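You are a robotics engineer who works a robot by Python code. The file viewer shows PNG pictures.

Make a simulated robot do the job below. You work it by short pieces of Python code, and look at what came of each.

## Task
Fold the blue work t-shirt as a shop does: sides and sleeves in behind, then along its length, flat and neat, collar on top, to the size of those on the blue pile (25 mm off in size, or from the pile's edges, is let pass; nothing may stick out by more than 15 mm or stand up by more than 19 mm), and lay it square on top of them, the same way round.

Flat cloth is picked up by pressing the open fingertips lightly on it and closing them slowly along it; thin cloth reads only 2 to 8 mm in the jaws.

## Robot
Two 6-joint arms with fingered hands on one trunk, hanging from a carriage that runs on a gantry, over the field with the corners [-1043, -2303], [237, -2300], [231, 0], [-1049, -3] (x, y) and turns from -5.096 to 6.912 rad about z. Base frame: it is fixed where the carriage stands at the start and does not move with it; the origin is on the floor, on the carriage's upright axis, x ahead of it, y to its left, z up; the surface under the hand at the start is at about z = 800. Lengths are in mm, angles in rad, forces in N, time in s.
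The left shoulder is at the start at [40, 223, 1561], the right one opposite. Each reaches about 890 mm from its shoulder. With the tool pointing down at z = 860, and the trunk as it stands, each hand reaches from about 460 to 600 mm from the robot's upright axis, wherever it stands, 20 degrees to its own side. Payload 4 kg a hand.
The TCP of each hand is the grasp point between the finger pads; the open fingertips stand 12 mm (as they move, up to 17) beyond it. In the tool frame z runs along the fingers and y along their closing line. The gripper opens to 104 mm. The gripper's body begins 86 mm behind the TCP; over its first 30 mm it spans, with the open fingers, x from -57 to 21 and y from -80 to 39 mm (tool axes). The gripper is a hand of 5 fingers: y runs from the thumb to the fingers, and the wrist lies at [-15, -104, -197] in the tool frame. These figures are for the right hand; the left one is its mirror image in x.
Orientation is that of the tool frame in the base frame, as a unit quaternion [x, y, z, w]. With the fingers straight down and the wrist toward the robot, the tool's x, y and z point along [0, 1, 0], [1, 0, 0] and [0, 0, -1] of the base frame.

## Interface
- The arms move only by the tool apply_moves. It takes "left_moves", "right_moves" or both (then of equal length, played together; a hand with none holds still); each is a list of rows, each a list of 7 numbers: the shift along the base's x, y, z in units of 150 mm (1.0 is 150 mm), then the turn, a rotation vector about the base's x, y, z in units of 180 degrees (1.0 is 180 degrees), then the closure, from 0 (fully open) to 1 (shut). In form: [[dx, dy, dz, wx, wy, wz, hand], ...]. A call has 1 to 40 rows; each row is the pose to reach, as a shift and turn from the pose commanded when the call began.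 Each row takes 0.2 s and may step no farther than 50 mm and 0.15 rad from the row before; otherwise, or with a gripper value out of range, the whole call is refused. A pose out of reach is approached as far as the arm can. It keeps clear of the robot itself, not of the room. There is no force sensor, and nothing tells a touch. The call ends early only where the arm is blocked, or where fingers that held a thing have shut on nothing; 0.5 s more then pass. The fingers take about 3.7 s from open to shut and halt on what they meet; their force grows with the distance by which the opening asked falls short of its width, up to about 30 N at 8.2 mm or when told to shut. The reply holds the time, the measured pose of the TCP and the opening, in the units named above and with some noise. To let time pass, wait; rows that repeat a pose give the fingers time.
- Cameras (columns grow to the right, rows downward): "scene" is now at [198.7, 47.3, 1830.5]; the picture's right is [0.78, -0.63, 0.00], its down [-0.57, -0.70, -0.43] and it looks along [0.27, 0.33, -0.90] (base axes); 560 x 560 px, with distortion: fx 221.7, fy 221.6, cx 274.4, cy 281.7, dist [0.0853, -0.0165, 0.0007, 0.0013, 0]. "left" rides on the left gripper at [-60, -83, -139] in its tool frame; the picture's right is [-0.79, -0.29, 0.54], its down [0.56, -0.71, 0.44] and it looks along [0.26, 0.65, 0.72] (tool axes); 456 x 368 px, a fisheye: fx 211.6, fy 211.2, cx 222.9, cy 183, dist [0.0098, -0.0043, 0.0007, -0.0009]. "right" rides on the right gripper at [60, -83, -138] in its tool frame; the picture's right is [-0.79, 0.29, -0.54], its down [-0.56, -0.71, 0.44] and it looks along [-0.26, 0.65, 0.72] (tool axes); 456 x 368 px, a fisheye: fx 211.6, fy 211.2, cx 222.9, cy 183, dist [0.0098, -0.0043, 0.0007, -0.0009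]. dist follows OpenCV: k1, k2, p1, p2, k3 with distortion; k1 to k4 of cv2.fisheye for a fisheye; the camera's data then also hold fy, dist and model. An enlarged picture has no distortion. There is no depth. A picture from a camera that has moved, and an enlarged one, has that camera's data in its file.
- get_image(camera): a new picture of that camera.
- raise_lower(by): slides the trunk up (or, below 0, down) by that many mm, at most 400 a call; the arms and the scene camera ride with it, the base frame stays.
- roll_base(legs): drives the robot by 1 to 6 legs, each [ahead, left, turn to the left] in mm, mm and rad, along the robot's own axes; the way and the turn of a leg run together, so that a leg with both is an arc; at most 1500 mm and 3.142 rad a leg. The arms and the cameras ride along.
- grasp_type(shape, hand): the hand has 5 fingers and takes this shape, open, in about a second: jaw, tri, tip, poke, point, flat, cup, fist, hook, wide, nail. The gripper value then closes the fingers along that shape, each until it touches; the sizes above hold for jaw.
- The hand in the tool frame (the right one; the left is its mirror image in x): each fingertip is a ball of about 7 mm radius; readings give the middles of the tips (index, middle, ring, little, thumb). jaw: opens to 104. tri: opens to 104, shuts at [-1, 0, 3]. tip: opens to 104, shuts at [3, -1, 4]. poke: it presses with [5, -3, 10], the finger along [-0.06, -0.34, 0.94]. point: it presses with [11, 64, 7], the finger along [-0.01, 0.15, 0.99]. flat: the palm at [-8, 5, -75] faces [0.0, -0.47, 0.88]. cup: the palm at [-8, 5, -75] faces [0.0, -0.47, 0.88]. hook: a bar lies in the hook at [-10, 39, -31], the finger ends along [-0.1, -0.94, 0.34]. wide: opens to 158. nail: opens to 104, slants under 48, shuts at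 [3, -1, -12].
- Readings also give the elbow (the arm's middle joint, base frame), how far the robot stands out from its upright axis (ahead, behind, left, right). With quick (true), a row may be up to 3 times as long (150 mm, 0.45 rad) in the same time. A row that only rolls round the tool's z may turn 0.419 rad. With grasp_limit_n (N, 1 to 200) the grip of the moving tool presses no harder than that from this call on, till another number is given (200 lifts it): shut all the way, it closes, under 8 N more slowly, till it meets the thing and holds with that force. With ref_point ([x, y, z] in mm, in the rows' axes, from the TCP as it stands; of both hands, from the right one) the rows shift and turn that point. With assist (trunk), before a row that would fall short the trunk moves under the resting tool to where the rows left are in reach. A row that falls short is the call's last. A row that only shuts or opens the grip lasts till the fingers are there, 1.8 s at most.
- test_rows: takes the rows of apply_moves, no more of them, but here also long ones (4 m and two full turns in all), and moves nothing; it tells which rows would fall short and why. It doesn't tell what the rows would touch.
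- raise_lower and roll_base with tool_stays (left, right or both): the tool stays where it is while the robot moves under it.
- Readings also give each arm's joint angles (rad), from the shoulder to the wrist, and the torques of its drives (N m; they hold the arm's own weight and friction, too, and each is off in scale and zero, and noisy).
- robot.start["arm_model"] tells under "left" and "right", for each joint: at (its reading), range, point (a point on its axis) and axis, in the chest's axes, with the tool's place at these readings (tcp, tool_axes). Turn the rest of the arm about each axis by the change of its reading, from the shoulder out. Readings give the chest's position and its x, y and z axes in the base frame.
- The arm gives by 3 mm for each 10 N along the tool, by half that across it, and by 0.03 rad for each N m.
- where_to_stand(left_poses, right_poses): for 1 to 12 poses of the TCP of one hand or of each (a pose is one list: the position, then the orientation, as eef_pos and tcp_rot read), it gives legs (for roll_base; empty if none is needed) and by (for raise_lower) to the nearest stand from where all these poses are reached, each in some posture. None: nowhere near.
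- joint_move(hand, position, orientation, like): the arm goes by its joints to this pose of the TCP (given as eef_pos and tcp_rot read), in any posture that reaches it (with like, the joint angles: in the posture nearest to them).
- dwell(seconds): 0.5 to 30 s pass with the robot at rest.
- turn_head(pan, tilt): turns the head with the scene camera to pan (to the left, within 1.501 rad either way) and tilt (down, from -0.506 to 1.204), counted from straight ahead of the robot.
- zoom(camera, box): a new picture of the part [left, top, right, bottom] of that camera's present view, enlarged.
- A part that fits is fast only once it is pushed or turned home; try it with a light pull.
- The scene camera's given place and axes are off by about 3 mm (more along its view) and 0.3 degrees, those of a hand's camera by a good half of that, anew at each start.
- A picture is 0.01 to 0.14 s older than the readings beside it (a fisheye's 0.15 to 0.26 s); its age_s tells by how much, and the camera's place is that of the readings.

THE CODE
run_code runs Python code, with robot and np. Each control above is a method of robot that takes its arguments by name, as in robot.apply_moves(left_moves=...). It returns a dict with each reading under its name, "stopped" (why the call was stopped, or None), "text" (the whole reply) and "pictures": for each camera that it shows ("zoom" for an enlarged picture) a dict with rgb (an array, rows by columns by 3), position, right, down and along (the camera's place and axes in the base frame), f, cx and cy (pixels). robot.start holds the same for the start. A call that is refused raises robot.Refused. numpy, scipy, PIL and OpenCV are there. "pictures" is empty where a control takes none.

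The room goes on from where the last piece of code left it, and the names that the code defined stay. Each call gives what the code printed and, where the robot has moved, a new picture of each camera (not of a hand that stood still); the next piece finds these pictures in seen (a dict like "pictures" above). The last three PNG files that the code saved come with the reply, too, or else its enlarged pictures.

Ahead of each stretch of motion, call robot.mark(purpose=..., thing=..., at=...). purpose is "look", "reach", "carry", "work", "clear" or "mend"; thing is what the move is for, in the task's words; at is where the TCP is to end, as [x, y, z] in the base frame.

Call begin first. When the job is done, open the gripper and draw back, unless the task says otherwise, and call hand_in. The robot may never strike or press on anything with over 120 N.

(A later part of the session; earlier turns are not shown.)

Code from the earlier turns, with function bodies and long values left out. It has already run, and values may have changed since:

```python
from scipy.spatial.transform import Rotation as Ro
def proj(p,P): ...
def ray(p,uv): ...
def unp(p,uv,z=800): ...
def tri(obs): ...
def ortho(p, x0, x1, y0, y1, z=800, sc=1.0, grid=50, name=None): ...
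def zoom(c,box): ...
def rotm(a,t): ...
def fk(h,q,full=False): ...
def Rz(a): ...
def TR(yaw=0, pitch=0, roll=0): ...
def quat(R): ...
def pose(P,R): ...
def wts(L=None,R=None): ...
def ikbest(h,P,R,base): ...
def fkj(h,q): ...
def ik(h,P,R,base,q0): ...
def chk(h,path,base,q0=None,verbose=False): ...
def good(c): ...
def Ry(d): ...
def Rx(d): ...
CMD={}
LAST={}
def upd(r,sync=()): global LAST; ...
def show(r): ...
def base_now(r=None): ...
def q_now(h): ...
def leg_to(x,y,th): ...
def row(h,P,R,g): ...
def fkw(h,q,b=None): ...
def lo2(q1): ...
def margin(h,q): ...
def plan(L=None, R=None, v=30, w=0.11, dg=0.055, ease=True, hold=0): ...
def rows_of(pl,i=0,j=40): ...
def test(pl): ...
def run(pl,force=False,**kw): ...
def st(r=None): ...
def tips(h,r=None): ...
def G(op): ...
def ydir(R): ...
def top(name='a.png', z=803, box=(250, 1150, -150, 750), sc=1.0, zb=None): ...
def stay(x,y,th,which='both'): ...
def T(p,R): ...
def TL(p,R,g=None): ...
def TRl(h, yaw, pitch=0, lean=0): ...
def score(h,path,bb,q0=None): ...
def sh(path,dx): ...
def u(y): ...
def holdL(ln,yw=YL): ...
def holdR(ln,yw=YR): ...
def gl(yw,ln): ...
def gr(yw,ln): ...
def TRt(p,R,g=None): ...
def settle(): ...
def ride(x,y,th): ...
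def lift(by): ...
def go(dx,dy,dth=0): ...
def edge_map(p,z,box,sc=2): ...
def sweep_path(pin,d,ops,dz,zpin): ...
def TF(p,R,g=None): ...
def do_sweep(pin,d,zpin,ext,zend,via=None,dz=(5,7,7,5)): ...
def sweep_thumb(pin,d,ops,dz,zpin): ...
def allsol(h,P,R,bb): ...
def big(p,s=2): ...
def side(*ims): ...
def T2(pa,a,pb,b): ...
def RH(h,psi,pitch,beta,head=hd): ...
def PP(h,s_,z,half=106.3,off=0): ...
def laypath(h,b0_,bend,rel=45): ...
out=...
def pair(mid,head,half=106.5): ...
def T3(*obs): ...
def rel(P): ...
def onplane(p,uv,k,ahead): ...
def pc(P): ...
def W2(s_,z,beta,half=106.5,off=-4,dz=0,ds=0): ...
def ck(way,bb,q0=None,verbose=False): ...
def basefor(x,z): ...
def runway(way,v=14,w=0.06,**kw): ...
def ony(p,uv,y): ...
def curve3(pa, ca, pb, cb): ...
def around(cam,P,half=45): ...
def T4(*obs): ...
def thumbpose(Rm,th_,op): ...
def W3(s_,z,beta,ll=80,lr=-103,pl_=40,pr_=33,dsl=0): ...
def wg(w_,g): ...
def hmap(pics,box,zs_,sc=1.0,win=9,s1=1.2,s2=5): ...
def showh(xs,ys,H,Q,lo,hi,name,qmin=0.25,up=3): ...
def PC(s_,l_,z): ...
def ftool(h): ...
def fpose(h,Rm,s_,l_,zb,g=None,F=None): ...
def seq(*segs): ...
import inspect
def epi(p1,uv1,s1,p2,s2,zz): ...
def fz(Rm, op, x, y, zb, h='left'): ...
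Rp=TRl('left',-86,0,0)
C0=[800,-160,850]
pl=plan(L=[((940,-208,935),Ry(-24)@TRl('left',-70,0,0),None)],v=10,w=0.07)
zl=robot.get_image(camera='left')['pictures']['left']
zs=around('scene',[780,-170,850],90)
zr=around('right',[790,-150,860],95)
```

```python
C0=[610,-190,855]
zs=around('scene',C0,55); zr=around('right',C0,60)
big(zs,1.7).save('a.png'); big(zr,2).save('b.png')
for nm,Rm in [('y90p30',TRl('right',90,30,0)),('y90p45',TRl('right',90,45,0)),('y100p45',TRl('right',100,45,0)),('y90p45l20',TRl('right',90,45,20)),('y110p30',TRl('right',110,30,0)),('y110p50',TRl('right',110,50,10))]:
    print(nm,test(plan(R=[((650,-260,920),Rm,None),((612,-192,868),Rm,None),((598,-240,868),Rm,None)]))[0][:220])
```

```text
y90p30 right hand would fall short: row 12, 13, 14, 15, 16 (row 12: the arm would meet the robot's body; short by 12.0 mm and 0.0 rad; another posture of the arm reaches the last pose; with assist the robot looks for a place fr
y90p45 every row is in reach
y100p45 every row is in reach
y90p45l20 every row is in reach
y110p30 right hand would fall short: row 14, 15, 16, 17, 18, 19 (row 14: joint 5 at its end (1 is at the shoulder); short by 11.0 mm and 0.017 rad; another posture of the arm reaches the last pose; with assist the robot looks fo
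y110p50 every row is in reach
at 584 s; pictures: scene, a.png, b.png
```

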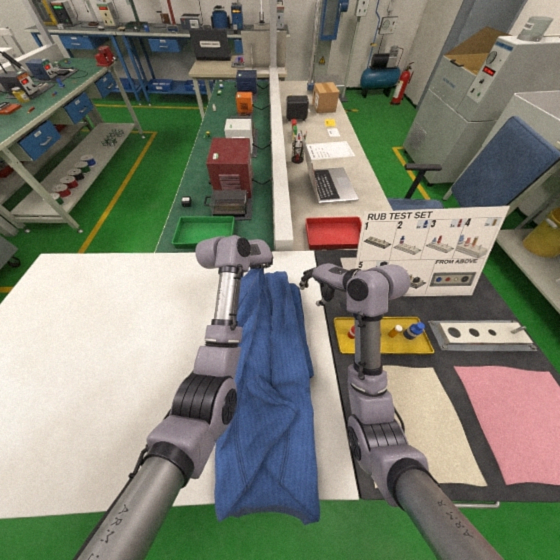

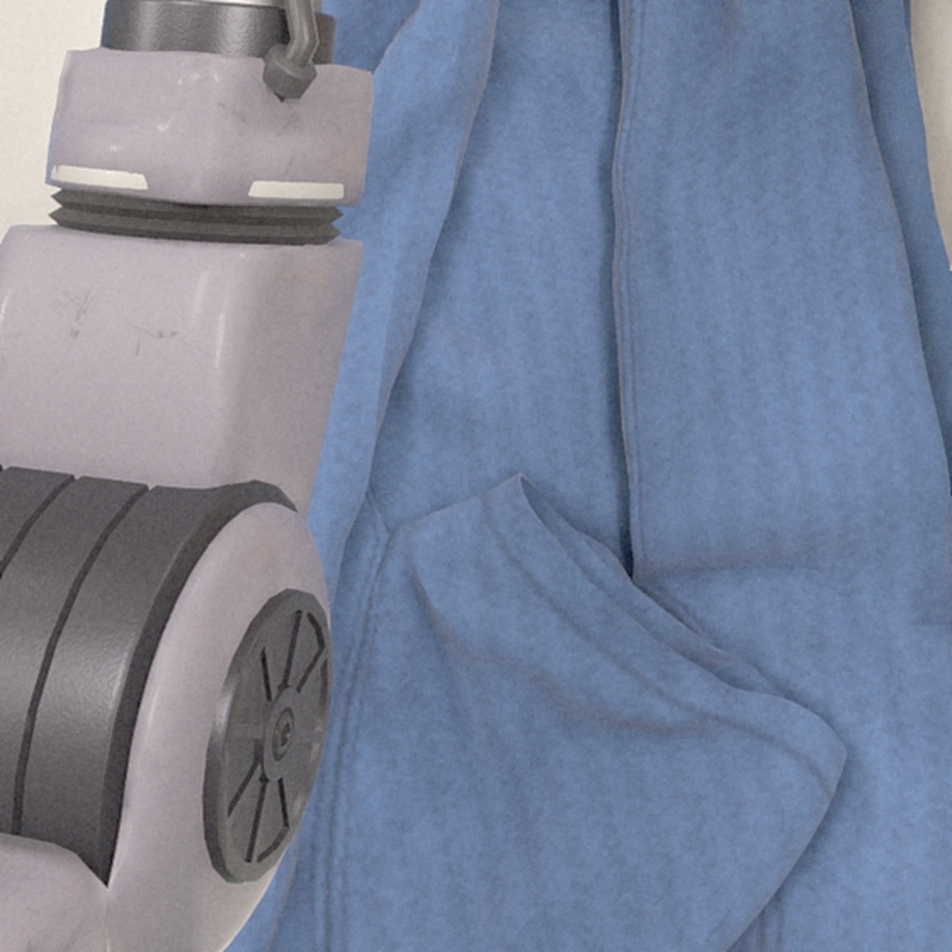

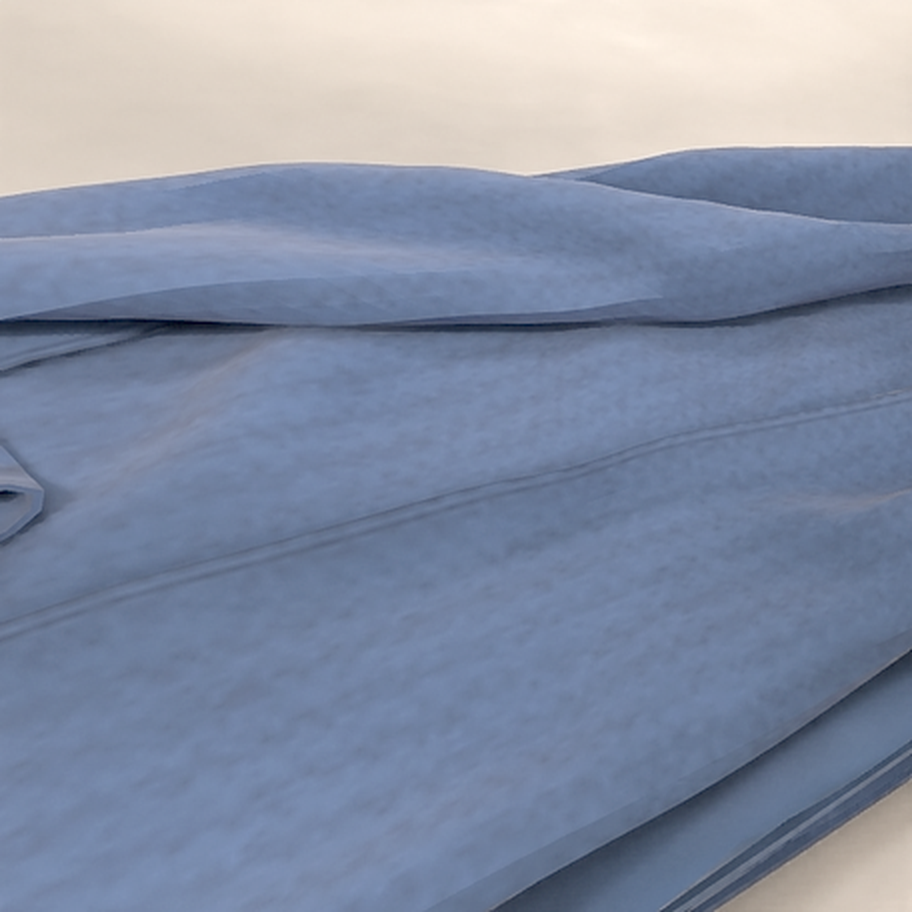

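```python
robot.mark(purpose='mend',thing="t-shirt's left sleeve",at=[618,-192,862])
Rm=TRl('right',102,42,0)
pl=plan(R=[((720,-310,945),TRl('right',70,28,6),G(44)),((632,-240,905),Rm,G(36))],v=25,w=0.11)
print(test(pl)); r=run(pl); st()
C0=[615,-190,858]
zs=around('scene',C0,35); zr=around('right',C0,70)
big(zs,1.7).save('a.png'); big(zr,2).save('b.png')
```

```text
['every row is in reach']
left pos [941.1, -208.3, 935.3] err [ 1.1 -0.3  0.3] open 1.6 q [0.874, -0.333, 0.0, 1.061, 0.339, -1.285, -1.232] tq [25.12, -4.33, -0.02, 11.26, -0.13, 0.76, 0.01]
right pos [633.1, -240.0, 905.7] err [1.1 0.  0.7] open 35.2 q [0.188, -0.021, 0.0, 1.922, 1.457, -1.787, -1.059] tq [9.42, -1.63, 0.09, 6.26, 1.2, 0.65, 0.29]
base [ 2.2850e+02 -2.5320e+02  7.6000e-02  1.2344e+03] t 586.7
at 587 s; pictures: scene, right, a.png, b.png
```

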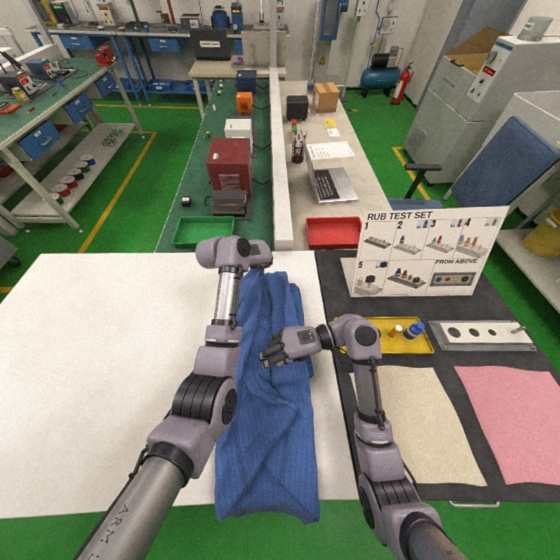

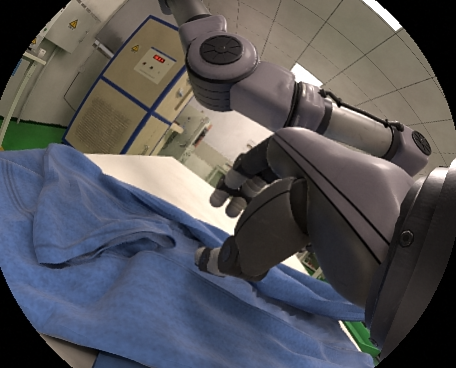

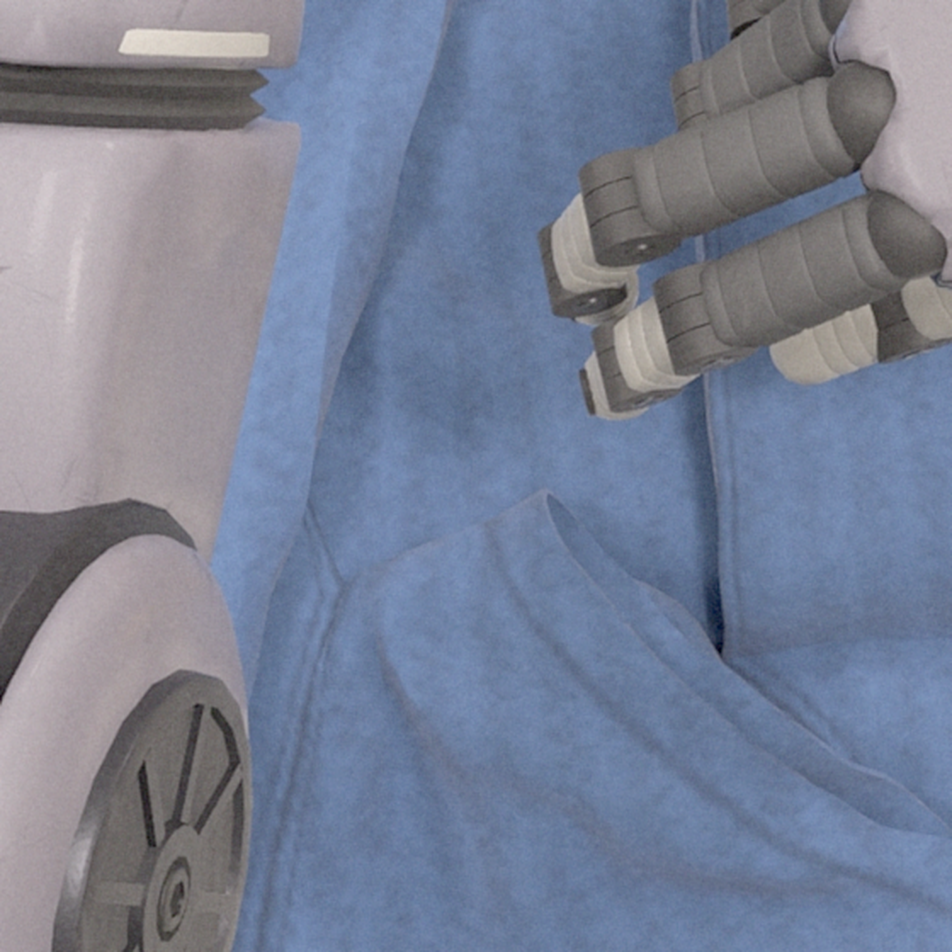

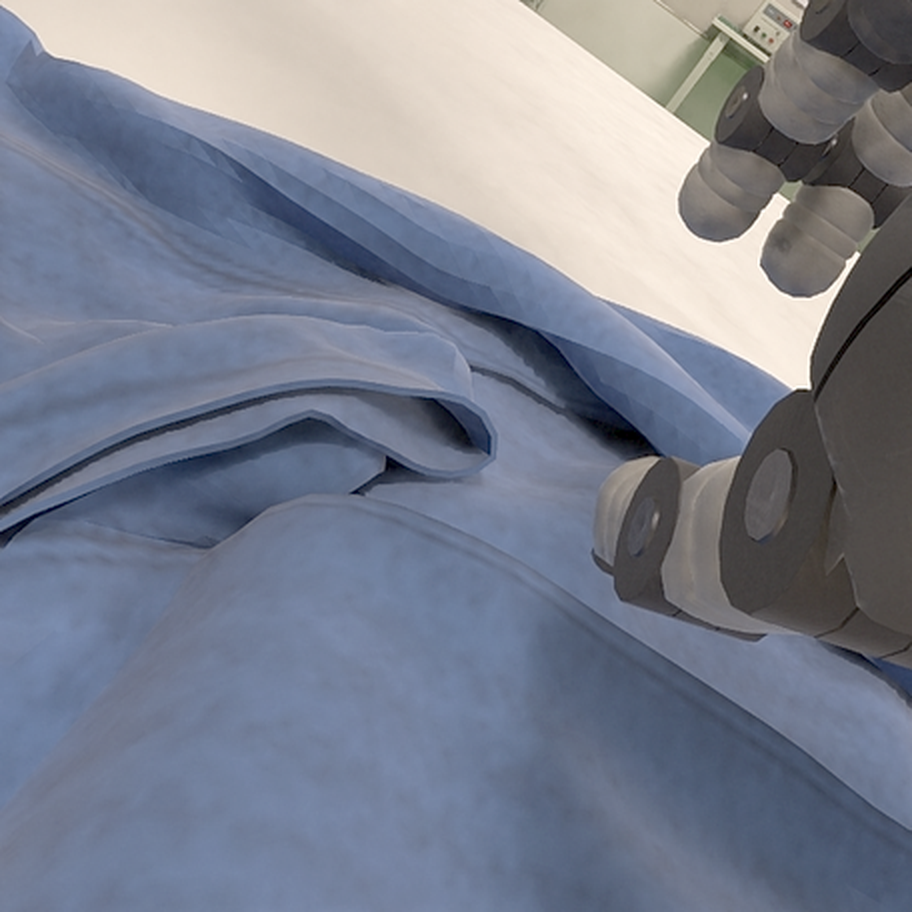

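```python
print('corner',T4((zs,(547,490),1.7),(zr,(495,440),2)))
print('armpit',T4((zs,(343,588),1.7),(zr,(470,367),2)))
print('lower layer bump',T4((zs,(640,580),1.7),(zr,(313,413),2)))
print('top layer');epi(zr,(400,390),2,zs,1.7,range(850,880,5))
print('right cuff');epi(zr,(386,462),2,zs,1.7,range(840,865,5))
print(np.round(tips('right')))
```

```text
corner (array([ 616. , -203.7,  853.2]), np.float64(0.7))
armpit (array([ 601.9, -161.1,  842.5]), np.float64(5.8))
lower layer bump (array([ 593.1, -224.1,  850.3]), np.float64(16.8))
top layer
850 [ 596. -203.  850.] [542. 595.]
855 [ 597. -213.  855.] [590. 586.]
860 [ 597. -223.  860.] [638. 577.]
865 [ 598. -233.  865.] [687. 567.]
870 [ 598. -243.  870.] [736. 558.]
875 [ 599. -252.  875.] [786. 548.]
right cuff
840 [ 602. -209.  840.] [573. 574.]
845 [ 602. -217.  845.] [614. 566.]
850 [ 603. -226.  850.] [656. 559.]
855 [ 603. -235.  855.] [699. 551.]
860 [ 603. -244.  860.] [741. 543.]
[[ 621. -221.  919.]
 [ 638. -217.  919.]
 [ 668. -277.  943.]
 [ 684. -280.  944.]
 [ 636. -257.  884.]]
at 587 s; pictures: none, as the robot has not moved
```

```python
Rm=TRl('right',102,39,0)
pl=seq(dict(R=[thumbpose(Rm,(616,-230,868),28),thumbpose(Rm,(612,-220,855),28),thumbpose(Rm,(606,-198,854),28)],v=9),
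       dict(R=[thumbpose(Rm,(606,-197,854),14),(thumbpose(Rm,(606,-196,854),2)[0],Rm,1.0)],v=8,dg=0.05,hold=2))
print(test(pl)); r=run(pl); print(LAST['right_opening'],np.round(tips('right')))
C0=[610,-195,858]
zs=around('scene',C0,35); zr=around('right',C0,70)
big(zs,1.7).save('a.png'); big(zr,2).save('b.png')
```

```text
["right hand would fall short: row 8, 9, 10, 11, 12, 13, 14, 15, 16, 17, 18, 19 (row 8: the arm would meet the robot's body; short by 9.0 mm and 0.0 rad; another posture of the arm reaches the last pose; with assist the robot looks for a place from which the rows are in reach)"]
NOT RUN ["right hand would fall short: row 8, 9, 10, 11, 12, 13, 14, 15, 16, 17, 18, 19 (row 8: the arm would meet the robot's body; short by 9.0 mm and 0.0 rad; another posture of the arm reaches the last pose; with assist the robot looks for a place from which the rows are in reach)"]
Traceback (most recent call last):
  File "code243", line 4, in <module>
    print(test(pl)); r=run(pl); print(LAST['right_opening'],np.round(tips('right')))
                       ~~~^^^^
  File "code19", line 37, in run
    print('NOT RUN',t);raise RuntimeError('short')
                       ^^^^^^^^^^^^^^^^^^^^^^^^^^^
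RuntimeError: short
at 589 s; pictures: scene
```

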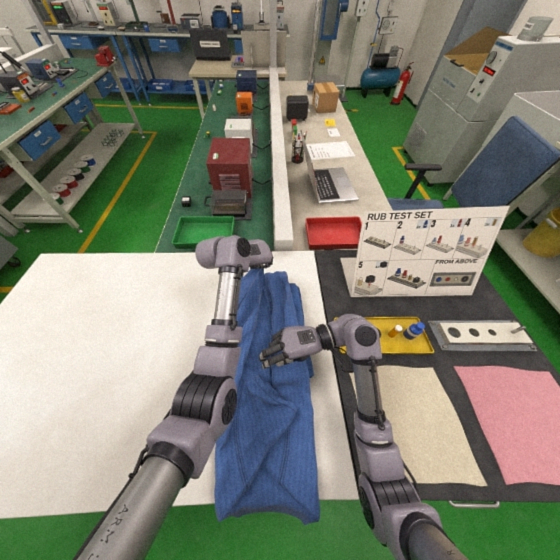

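```python
for (y_,p_,l_) in [(100,42,8),(100,44,8),(100,46,5),(98,47,10)]:
    Rm=TRl('right',y_,p_,l_)
    pl=seq(dict(R=[thumbpose(Rm,(616,-230,868),28),thumbpose(Rm,(612,-220,855),28),thumbpose(Rm,(606,-198,854.5),28)],v=9),
       dict(R=[thumbpose(Rm,(606,-197,854.5),14),(thumbpose(Rm,(606,-196,854.5),2)[0],Rm,1.0)],v=8,dg=0.05,hold=2))
    t=test(pl); print((y_,p_,l_),t[0][:150])
    if 'every' in t[0]: break
r=run(pl); print(LAST['right_opening'],np.round(tips('right')))
C0=[610,-195,858]
zs=around('scene',C0,35); zr=around('right',C0,70)
big(zs,1.7).save('a.png'); big(zr,2).save('b.png')
```

```text
(100, 42, 8) right hand would fall short: row 9, 10, 11, 12, 13, 14, 15, 16, 17, 18, 19 (row 9: the arm would meet the robot's body; short by 6.0 mm and 0.0 rad; a
(100, 44, 8) right hand would fall short: row 10, 11, 12 (row 10: the arm would meet the robot's body; short by 4.0 mm and 0.0 rad; another posture of the arm reac
(100, 46, 5) every row is in reach
0.0 [[ 599. -188.  863.]
 [ 615. -187.  859.]
 [ 646. -234.  900.]
 [ 662. -234.  902.]
 [ 607. -190.  860.]]
at 594 s; pictures: scene, right, a.png, b.png
```

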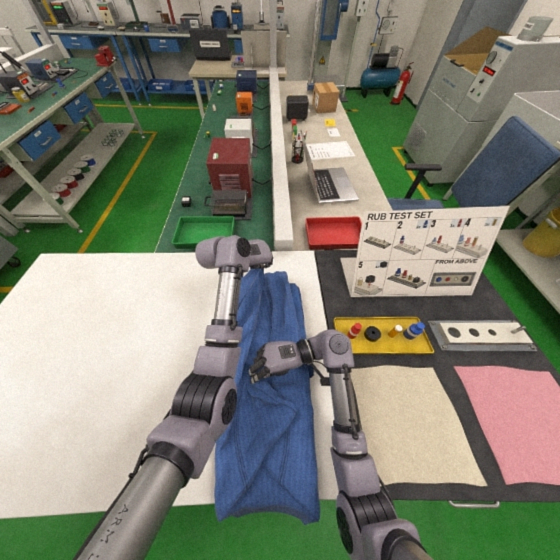

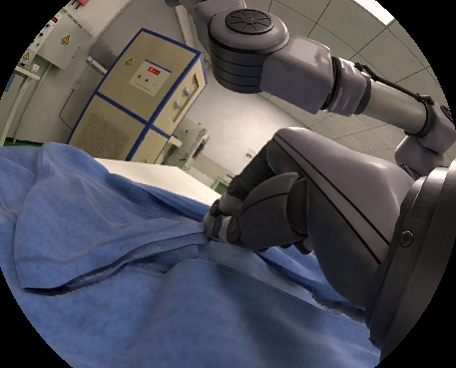

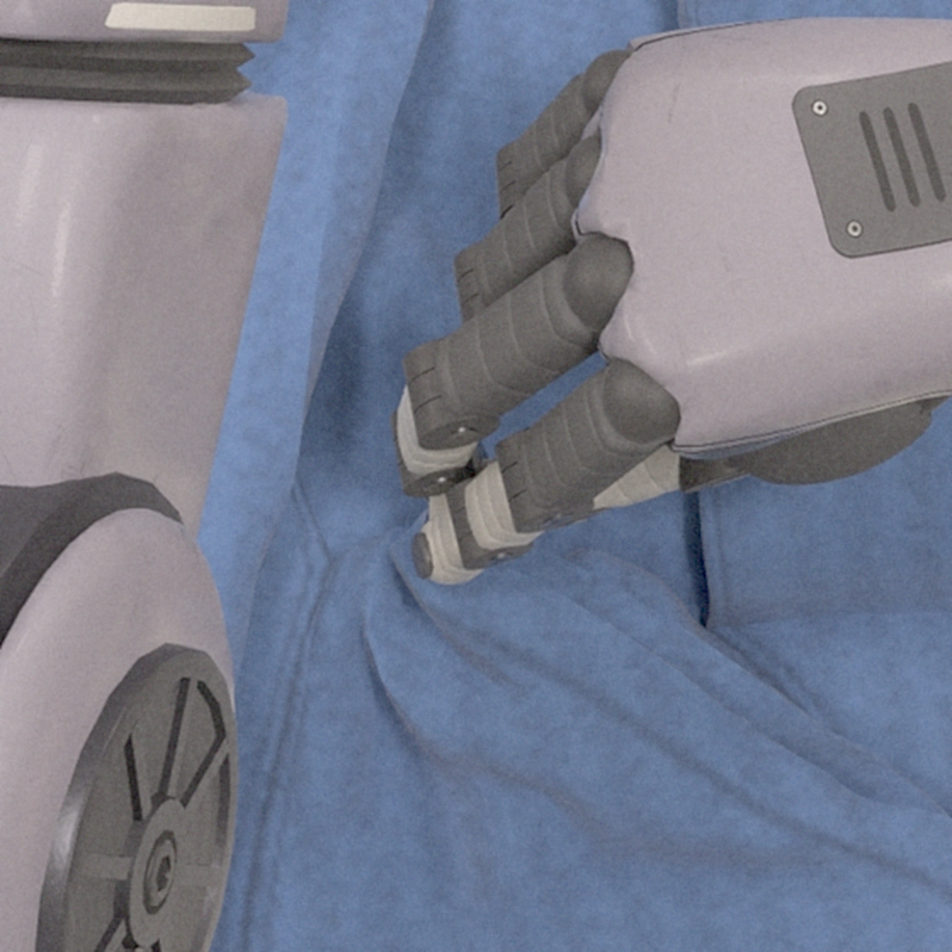

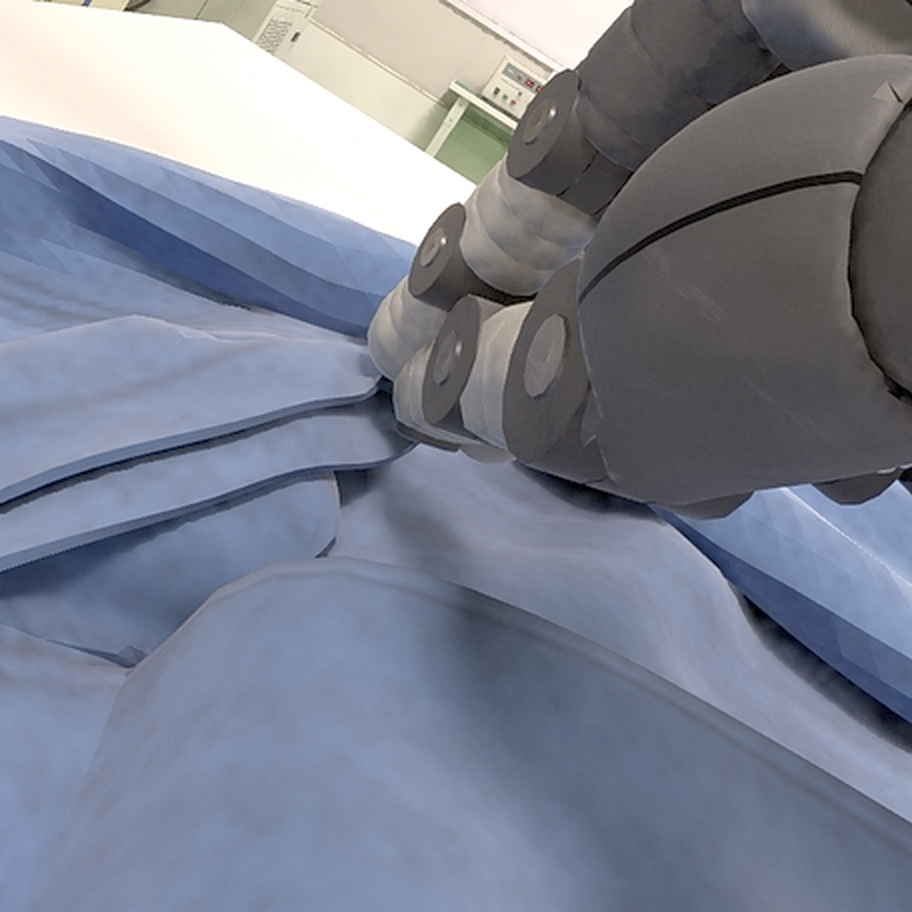

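```python
robot.mark(purpose='mend',thing="t-shirt's left sleeve",at=[600,-222,866])
P=CMD['right']['P']; print(P)
pl=plan(R=[(P+[-5,-28,6],None,None)],v=7); r=run(pl); print(LAST['right_opening'])
C0=[610,-195,858]
zs=around('scene',C0,45); zr=around('right',C0,90)
big(zs,1.7).save('a.png'); big(zr,2).save('b.png')
```

```text
[ 605.54516966 -191.91479923  863.05010316]
0.0
at 596 s; pictures: scene, right, a.png, b.png
```

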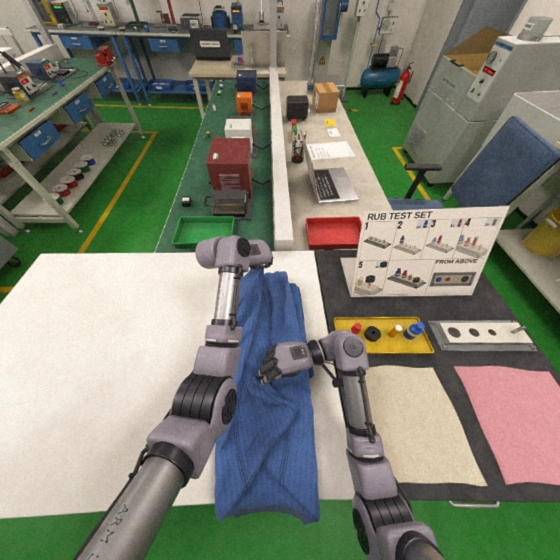

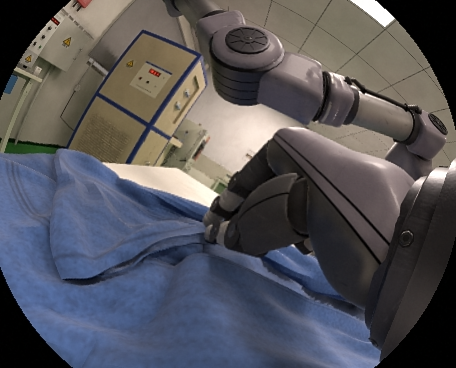

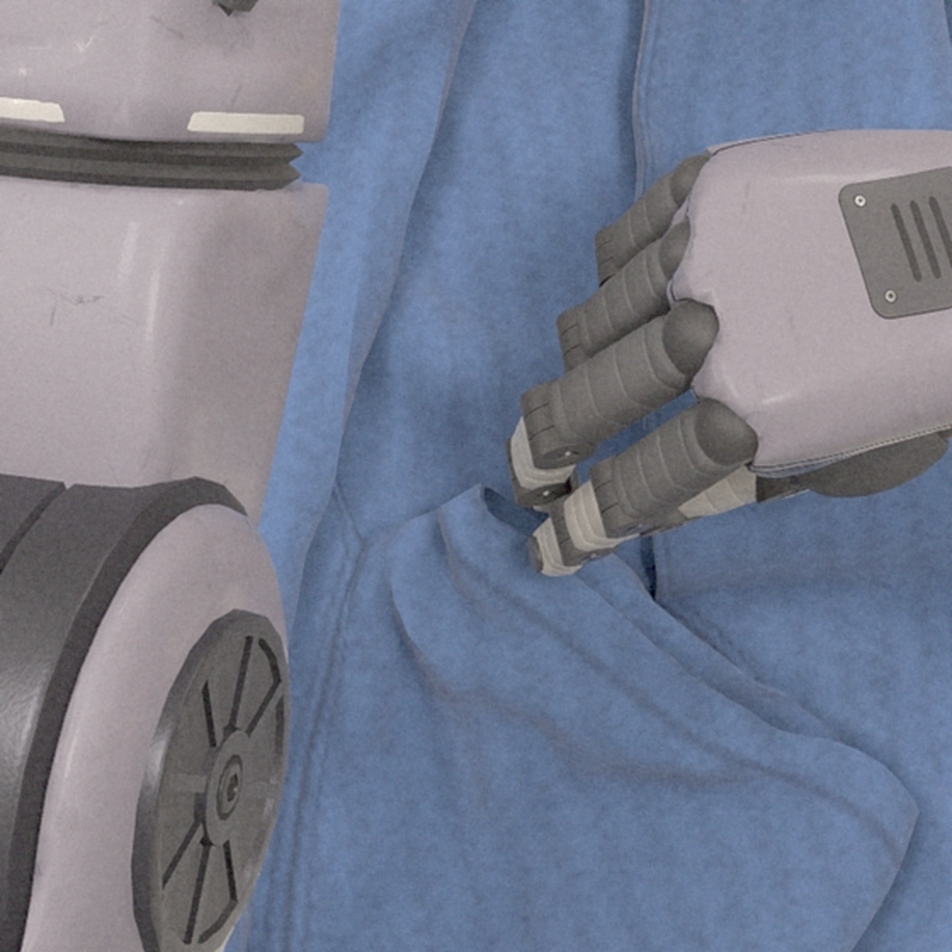

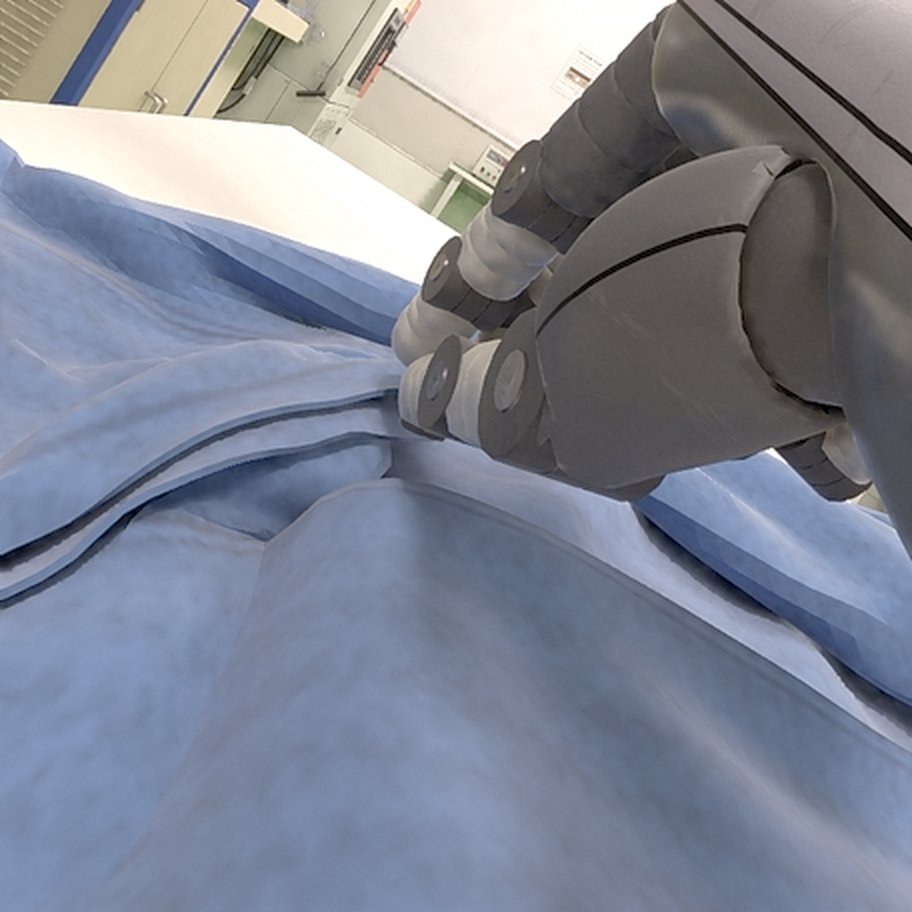

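```python
robot.mark(purpose='mend',thing="t-shirt's left hem corner",at=[948,-168,862])
Rl=Ry(-24)@TRl('left',-72,0,0)
pl=plan(L=[((944,-180,912),None,None),((947,-165,882),Rl,None),((948,-168,863),Rl,None)],R=[((620,-245,900),TRl('right',100,44,4),G(15)),((700,-290,935),TRl('right',88,28,3),G(35)),((790,-320,950),TRl('right',80,10,2),G(44))],v=22,w=0.11)
print(test(pl)); r=run(pl); st()
zl=robot.get_image(camera='left')['pictures']['left']; zs=around('scene',[780,-170,850],90); zr=around('right',[820,-150,860],130)
big(zs,1.7).save('a.png'); side(big(zl,1.8),big(zr,1.8)).save('c.png')
```

```text
['every row is in reach']
left pos [948.9, -168.0, 863.3] err [0.9 0.  0.3] open 1.6 q [0.876, -0.232, 0.0, 0.871, 0.475, -1.15, -1.393] tq [25.77, -3.52, 0.31, 11.67, -0.08, 0.47, 0.05]
right pos [790.7, -320.0, 950.4] err [0.7 0.  0.4] open 42.1 q [0.621, -0.049, 0.0, 1.702, 0.82, -1.939, -0.826] tq [13.98, -2.01, 0.21, 5.45, 0.19, 0.8, 0.18]
base [ 2.2840e+02 -2.5310e+02  7.6000e-02  1.2344e+03] t 599.2
at 599 s; pictures: scene, right, left, a.png, c.png
```

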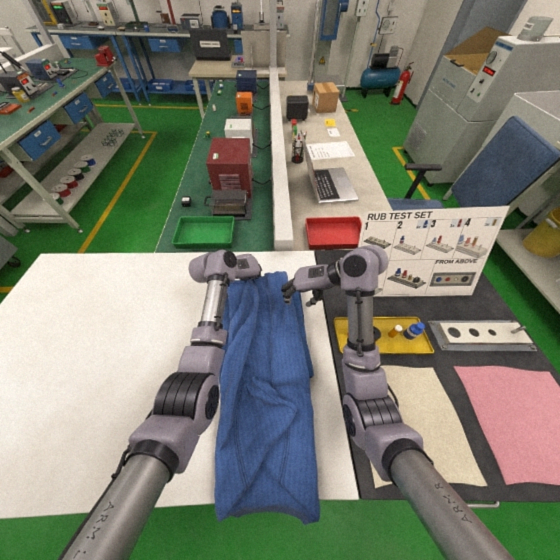

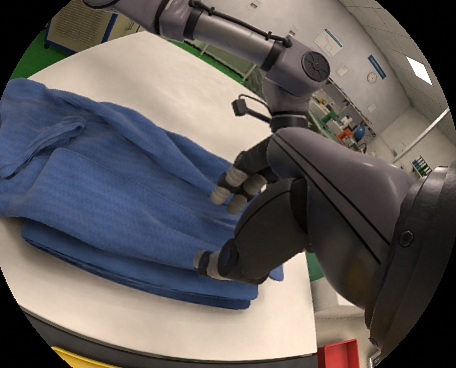

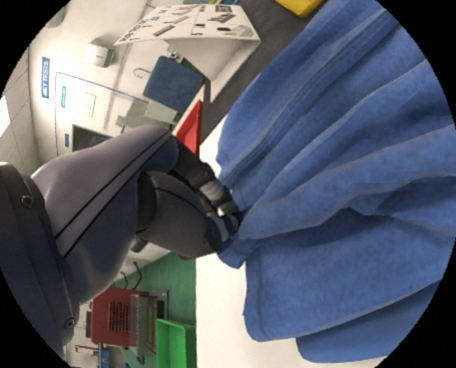

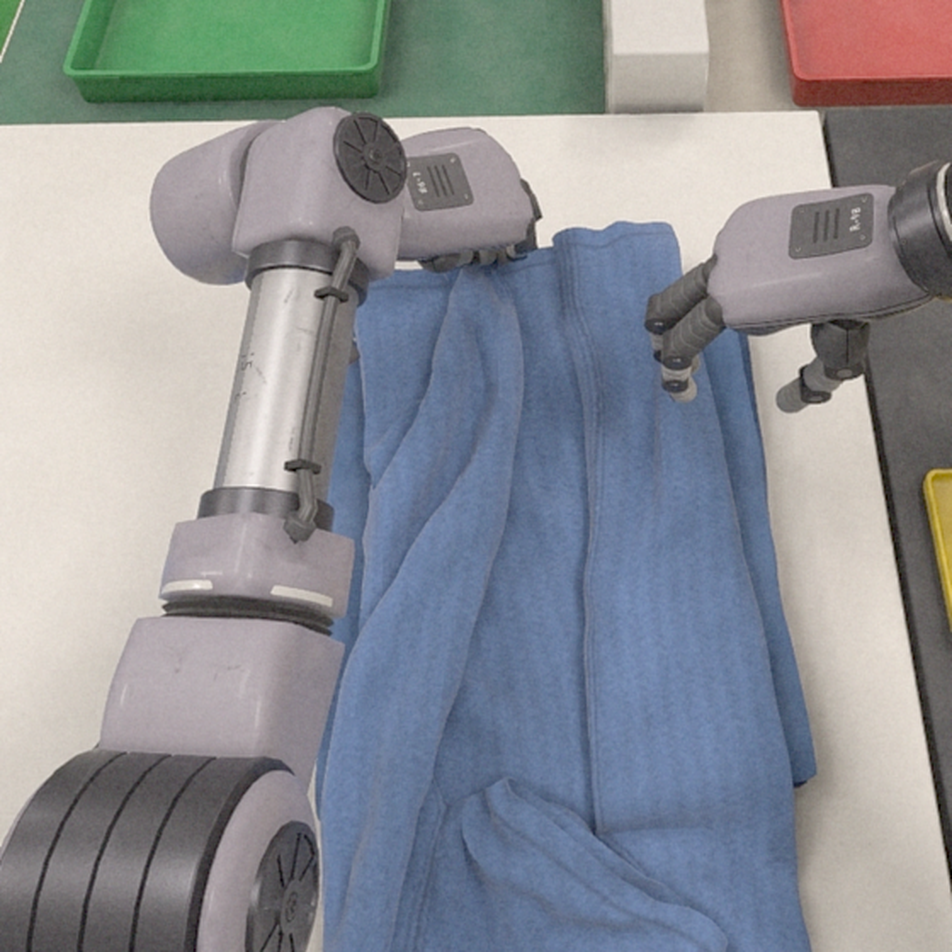

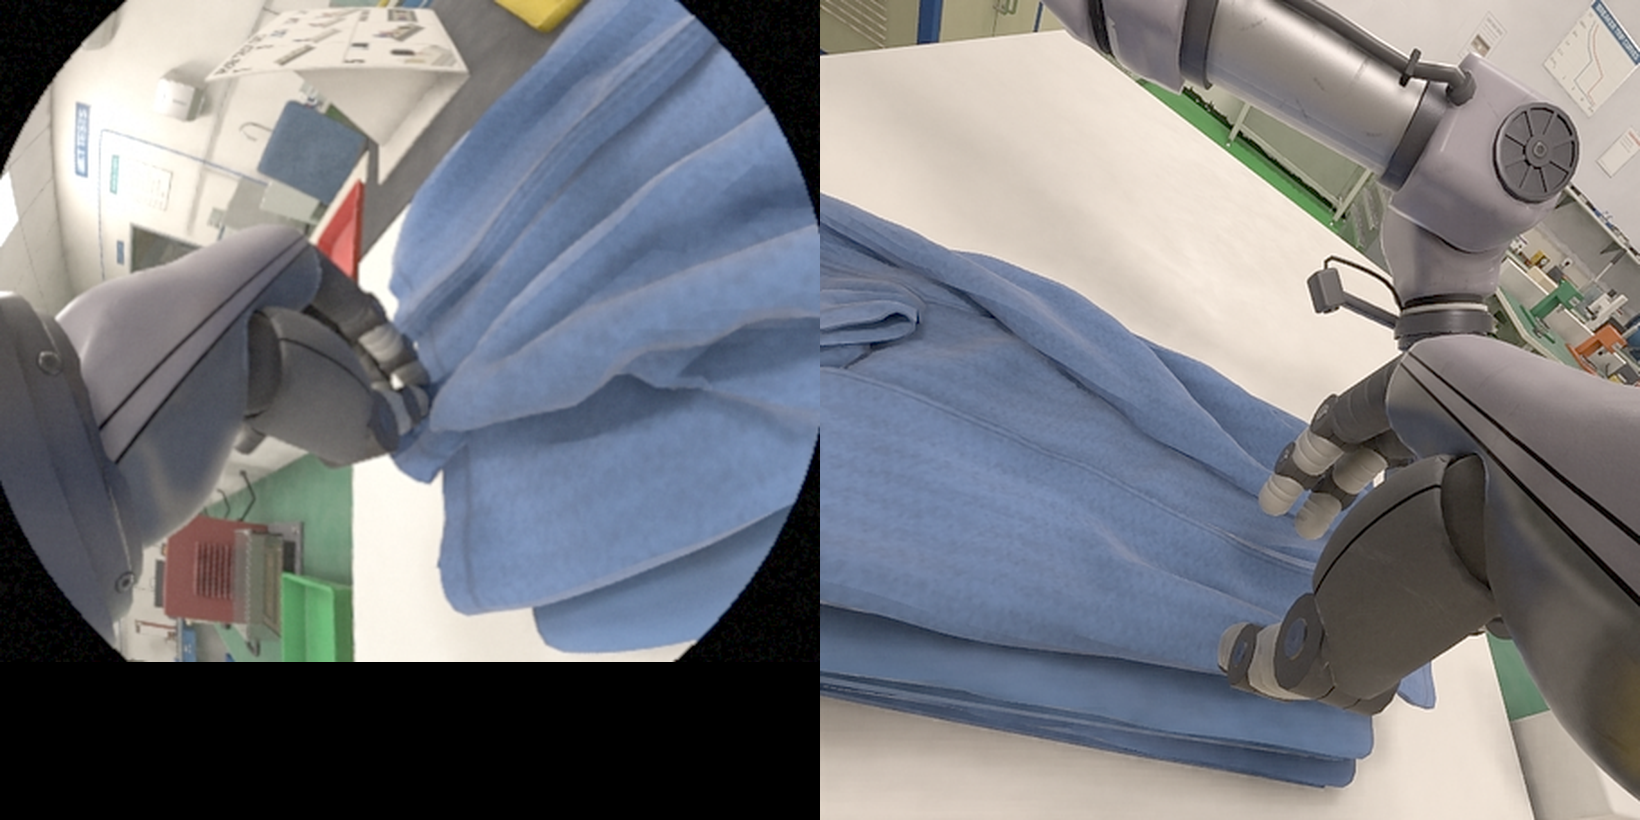

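```python
def pq(P,Rm): return list(map(float,P))+list(map(float,Ro.from_matrix(Rm).as_quat()))
Lp=[pq((948,-168,863),CMD['left']['R']),pq((950,-210,885),Ry(-28)@TRl('left',-65,0,0))]
Rp_=[pq((603,-185,855),TRl('right',90,0,0)),pq((585,-235,865),TRl('right',85,10,0))]
print(robot.where_to_stand(left_poses=Lp,right_poses=Rp_)['text'])
print(LAST['text'][:1500])
import dis
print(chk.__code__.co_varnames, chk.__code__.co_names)
```

```text
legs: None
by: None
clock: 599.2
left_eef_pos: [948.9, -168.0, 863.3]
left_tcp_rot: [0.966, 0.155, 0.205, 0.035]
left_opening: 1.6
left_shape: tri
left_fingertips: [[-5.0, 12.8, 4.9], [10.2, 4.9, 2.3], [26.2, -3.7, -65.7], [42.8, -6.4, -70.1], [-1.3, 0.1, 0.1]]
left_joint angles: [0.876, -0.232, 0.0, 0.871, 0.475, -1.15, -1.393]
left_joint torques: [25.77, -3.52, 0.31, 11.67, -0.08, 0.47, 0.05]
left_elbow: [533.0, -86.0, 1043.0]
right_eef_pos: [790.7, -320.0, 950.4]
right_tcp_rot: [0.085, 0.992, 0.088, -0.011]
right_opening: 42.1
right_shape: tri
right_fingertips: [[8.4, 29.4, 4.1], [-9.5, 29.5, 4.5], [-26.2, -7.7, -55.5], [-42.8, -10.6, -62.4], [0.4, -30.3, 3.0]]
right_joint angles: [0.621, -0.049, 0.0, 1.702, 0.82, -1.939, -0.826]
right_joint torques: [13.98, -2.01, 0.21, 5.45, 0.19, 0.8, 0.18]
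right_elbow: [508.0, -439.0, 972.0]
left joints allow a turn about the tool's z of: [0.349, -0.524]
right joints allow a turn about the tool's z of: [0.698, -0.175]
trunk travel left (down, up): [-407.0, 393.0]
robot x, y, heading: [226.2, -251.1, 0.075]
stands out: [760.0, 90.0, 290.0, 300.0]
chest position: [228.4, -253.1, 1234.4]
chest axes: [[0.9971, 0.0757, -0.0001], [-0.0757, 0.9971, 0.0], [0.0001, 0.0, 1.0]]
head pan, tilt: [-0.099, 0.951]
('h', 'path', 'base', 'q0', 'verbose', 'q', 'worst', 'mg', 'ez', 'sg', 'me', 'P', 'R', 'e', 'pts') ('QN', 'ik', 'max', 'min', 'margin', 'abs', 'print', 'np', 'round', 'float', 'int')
at 600 s; pictures: scene
```

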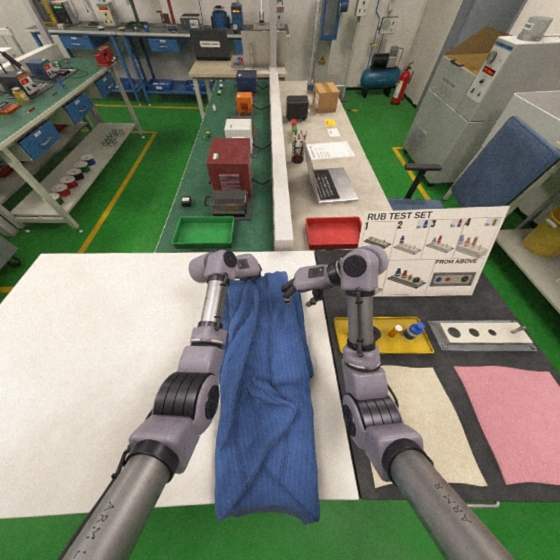

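```python
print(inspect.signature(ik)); 
q,e,pts=None,None,None
out=ik('right',CMD['right']['P'],CMD['right']['R'],base_now(),np.array(LAST['right_joint angles'])) if True else None
print([np.round(o,2) if not isinstance(o,(list,tuple)) else o for o in out])
```

```text
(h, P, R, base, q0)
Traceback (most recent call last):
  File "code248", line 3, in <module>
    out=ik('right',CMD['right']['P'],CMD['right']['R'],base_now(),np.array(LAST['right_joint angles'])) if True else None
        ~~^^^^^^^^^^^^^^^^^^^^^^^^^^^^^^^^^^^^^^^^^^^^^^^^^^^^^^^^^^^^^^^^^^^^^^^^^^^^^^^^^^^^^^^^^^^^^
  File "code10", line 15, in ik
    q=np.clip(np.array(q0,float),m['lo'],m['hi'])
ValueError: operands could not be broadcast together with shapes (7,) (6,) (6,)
at 600 s; pictures: none, as the robot has not moved
```

```python
q6=lambda h:np.delete(np.array(LAST[h+'_joint angles']),2)
out=ik('right',CMD['right']['P'],CMD['right']['R'],base_now(),q6('right'))
print([np.round(o,2) for o in out])
out=ik('left',CMD['left']['P'],CMD['left']['R'],base_now(),q6('left'))
print([np.round(o,2) for o in out])
for by in (-250,-200,-150,-100,-50):
  for th in (0.075,-0.05,-0.15):
    b=(228,by,th,1234.4)
    oL=ik('left',np.array([950,-205,880.]),Ry(-32)@TRl('left',-60,0,0),b,q6('left'))
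    oR=ik('right',np.array([603,-185,855.]),TRl('right',90,0,0),b,q6('right'))
    print(by,th,'L',np.round(oL[0],2),np.round(oL[1],2),'R',np.round(oR[0],2),np.round(oR[1],2))
```

```text
[array([ 0.62, -0.05,  1.71,  0.82, -1.94, -0.83]), np.float64(0.0), array([[ 279.82, -402.03, 1234.4 ],
       [ 285.17, -472.43, 1234.4 ],
       [ 506.76, -438.89,  971.54],
       [ 599.22, -431.06, 1017.07],
       [ 787.69, -458.63, 1125.51],
       [ 793.2 , -418.73, 1087.97]])]
[array([ 0.87, -0.23,  0.87,  0.47, -1.16, -1.39]), np.float64(0.01), array([[ 256.76,  -98.21, 1234.4 ],
       [ 251.4 ,  -27.71, 1234.4 ],
       [ 532.84,  -86.21, 1042.85],
       [ 634.87,  -98.53, 1032.06],
       [ 851.31,  -64.01, 1035.88],
       [ 878.52,  -95.5 ,  999.83]])]
-250 0.075 L [ 0.72 -0.35  1.09  0.32 -0.97 -1.25] 0.0 R [ 0.16 -0.4   1.93  0.57 -2.01 -1.16] 73.38
-250 -0.05 L [ 0.63 -0.23  1.28  0.34 -1.02 -1.16] 0.05 R [ 0.21 -0.4   1.8   0.69 -2.01 -1.2 ] 99.59
-250 -0.15 L [ 0.56 -0.12  1.41  0.37 -1.05 -1.08] 0.27 R [ 0.26 -0.4   1.68  0.77 -2.01 -1.25] 121.76
-200 0.075 L [ 0.76 -0.4   0.98  0.31 -0.9  -1.24] 9.17 R [ 0.09 -0.4   2.05  0.47 -2.01 -1.21] 49.27
-200 -0.05 L [ 0.65 -0.32  1.2   0.24 -0.96 -1.14] 0.02 R [ 0.15 -0.4   1.92  0.59 -2.01 -1.25] 73.13
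-200 -0.15 L [ 0.59 -0.22  1.33  0.26 -1.   -1.07] 0.23 R [ 0.2  -0.4   1.81  0.68 -2.01 -1.29] 93.55
-150 0.075 L [ 0.89 -0.4   0.73  0.46 -0.81 -1.32] 32.87 R [ 0.04 -0.4   2.15  0.37 -2.01 -1.28] 33.89
-150 -0.05 L [ 0.69 -0.4   1.08  0.16 -0.88 -1.11] 2.0 R [ 0.1  -0.4   2.03  0.48 -2.01 -1.31] 52.11
-150 -0.15 L [ 0.63 -0.32  1.23  0.16 -0.93 -1.04] 0.13 R [ 0.15 -0.4   1.92  0.57 -2.01 -1.34] 69.66
-100 0.075 L [ 1.14 -0.4   0.25  0.79 -0.6  -1.57] 49.31 R [ 0.03 -0.12  2.24  0.7  -2.01 -1.08] 28.35
-100 -0.05 L [ 0.81 -0.4   0.87  0.28 -0.8  -1.15] 25.13 R [ 0.06 -0.4   2.11  0.36 -2.01 -1.38] 42.63
-100 -0.15 L [ 0.68 -0.4   1.09  0.06 -0.83 -0.99] 0.07 R [ 0.12 -0.4   2.    0.45 -2.01 -1.4 ] 53.47
-50 0.075 L [ 1.11 -0.4   0.25  1.04 -0.58 -1.8 ] 74.36 R [ 0.04  0.09  2.27  0.89 -2.01 -0.96] 11.72
-50 -0.05 L [ 1.14 -0.4   0.25  0.56 -0.52 -1.31] 42.33 R [ 0.08 -0.04  2.17  0.83 -2.01 -1.12] 34.5
-50 -0.15 L [ 0.8  -0.4   0.88  0.15 -0.75 -1.01] 20.86 R [ 0.11 -0.22  2.08  0.64 -2.01 -1.3 ] 49.79
at 600 s; pictures: none, as the robot has not moved
```

```python
robot.mark(purpose='mend',thing="t-shirt's left hem corner",at=[953,-203,864])
Rl=Ry(-26)@TRl('left',-70,0,0)
pl=plan(L=[((952,-190,868),Rl,None),((954,-203,864),Rl,None)],R=[((785,-335,950),None,None),((780,-345,950),None,None)],v=9)
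print(test(pl)); r=run(pl); st()
zl=robot.get_image(camera='left')['pictures']['left']; zs=around('scene',[800,-170,850],80); zr=around('right',[820,-150,860],130)
big(zs,1.7).save('a.png'); side(big(zl,1.8),big(zr,1.8)).save('c.png')
```

```text
['every row is in reach']
left pos [954.7, -202.7, 865.0] err [0.7 0.3 1. ] open 1.6 q [0.876, -0.295, 0.0, 0.841, 0.414, -1.061, -1.36] tq [25.28, -4.65, 0.22, 11.72, -0.28, 0.76, 0.02]
right pos [780.7, -345.1, 950.0] err [ 0.7 -0.1  0. ] open 42.3 q [0.588, 0.026, 0.0, 1.761, 0.904, -1.946, -0.798] tq [13.87, -0.77, -0.87, 5.39, 0.26, 0.53, 0.26]
base [ 2.2840e+02 -2.5310e+02  7.6000e-02  1.2344e+03] t 601.5
at 602 s; pictures: scene, right, left, a.png, c.png
```

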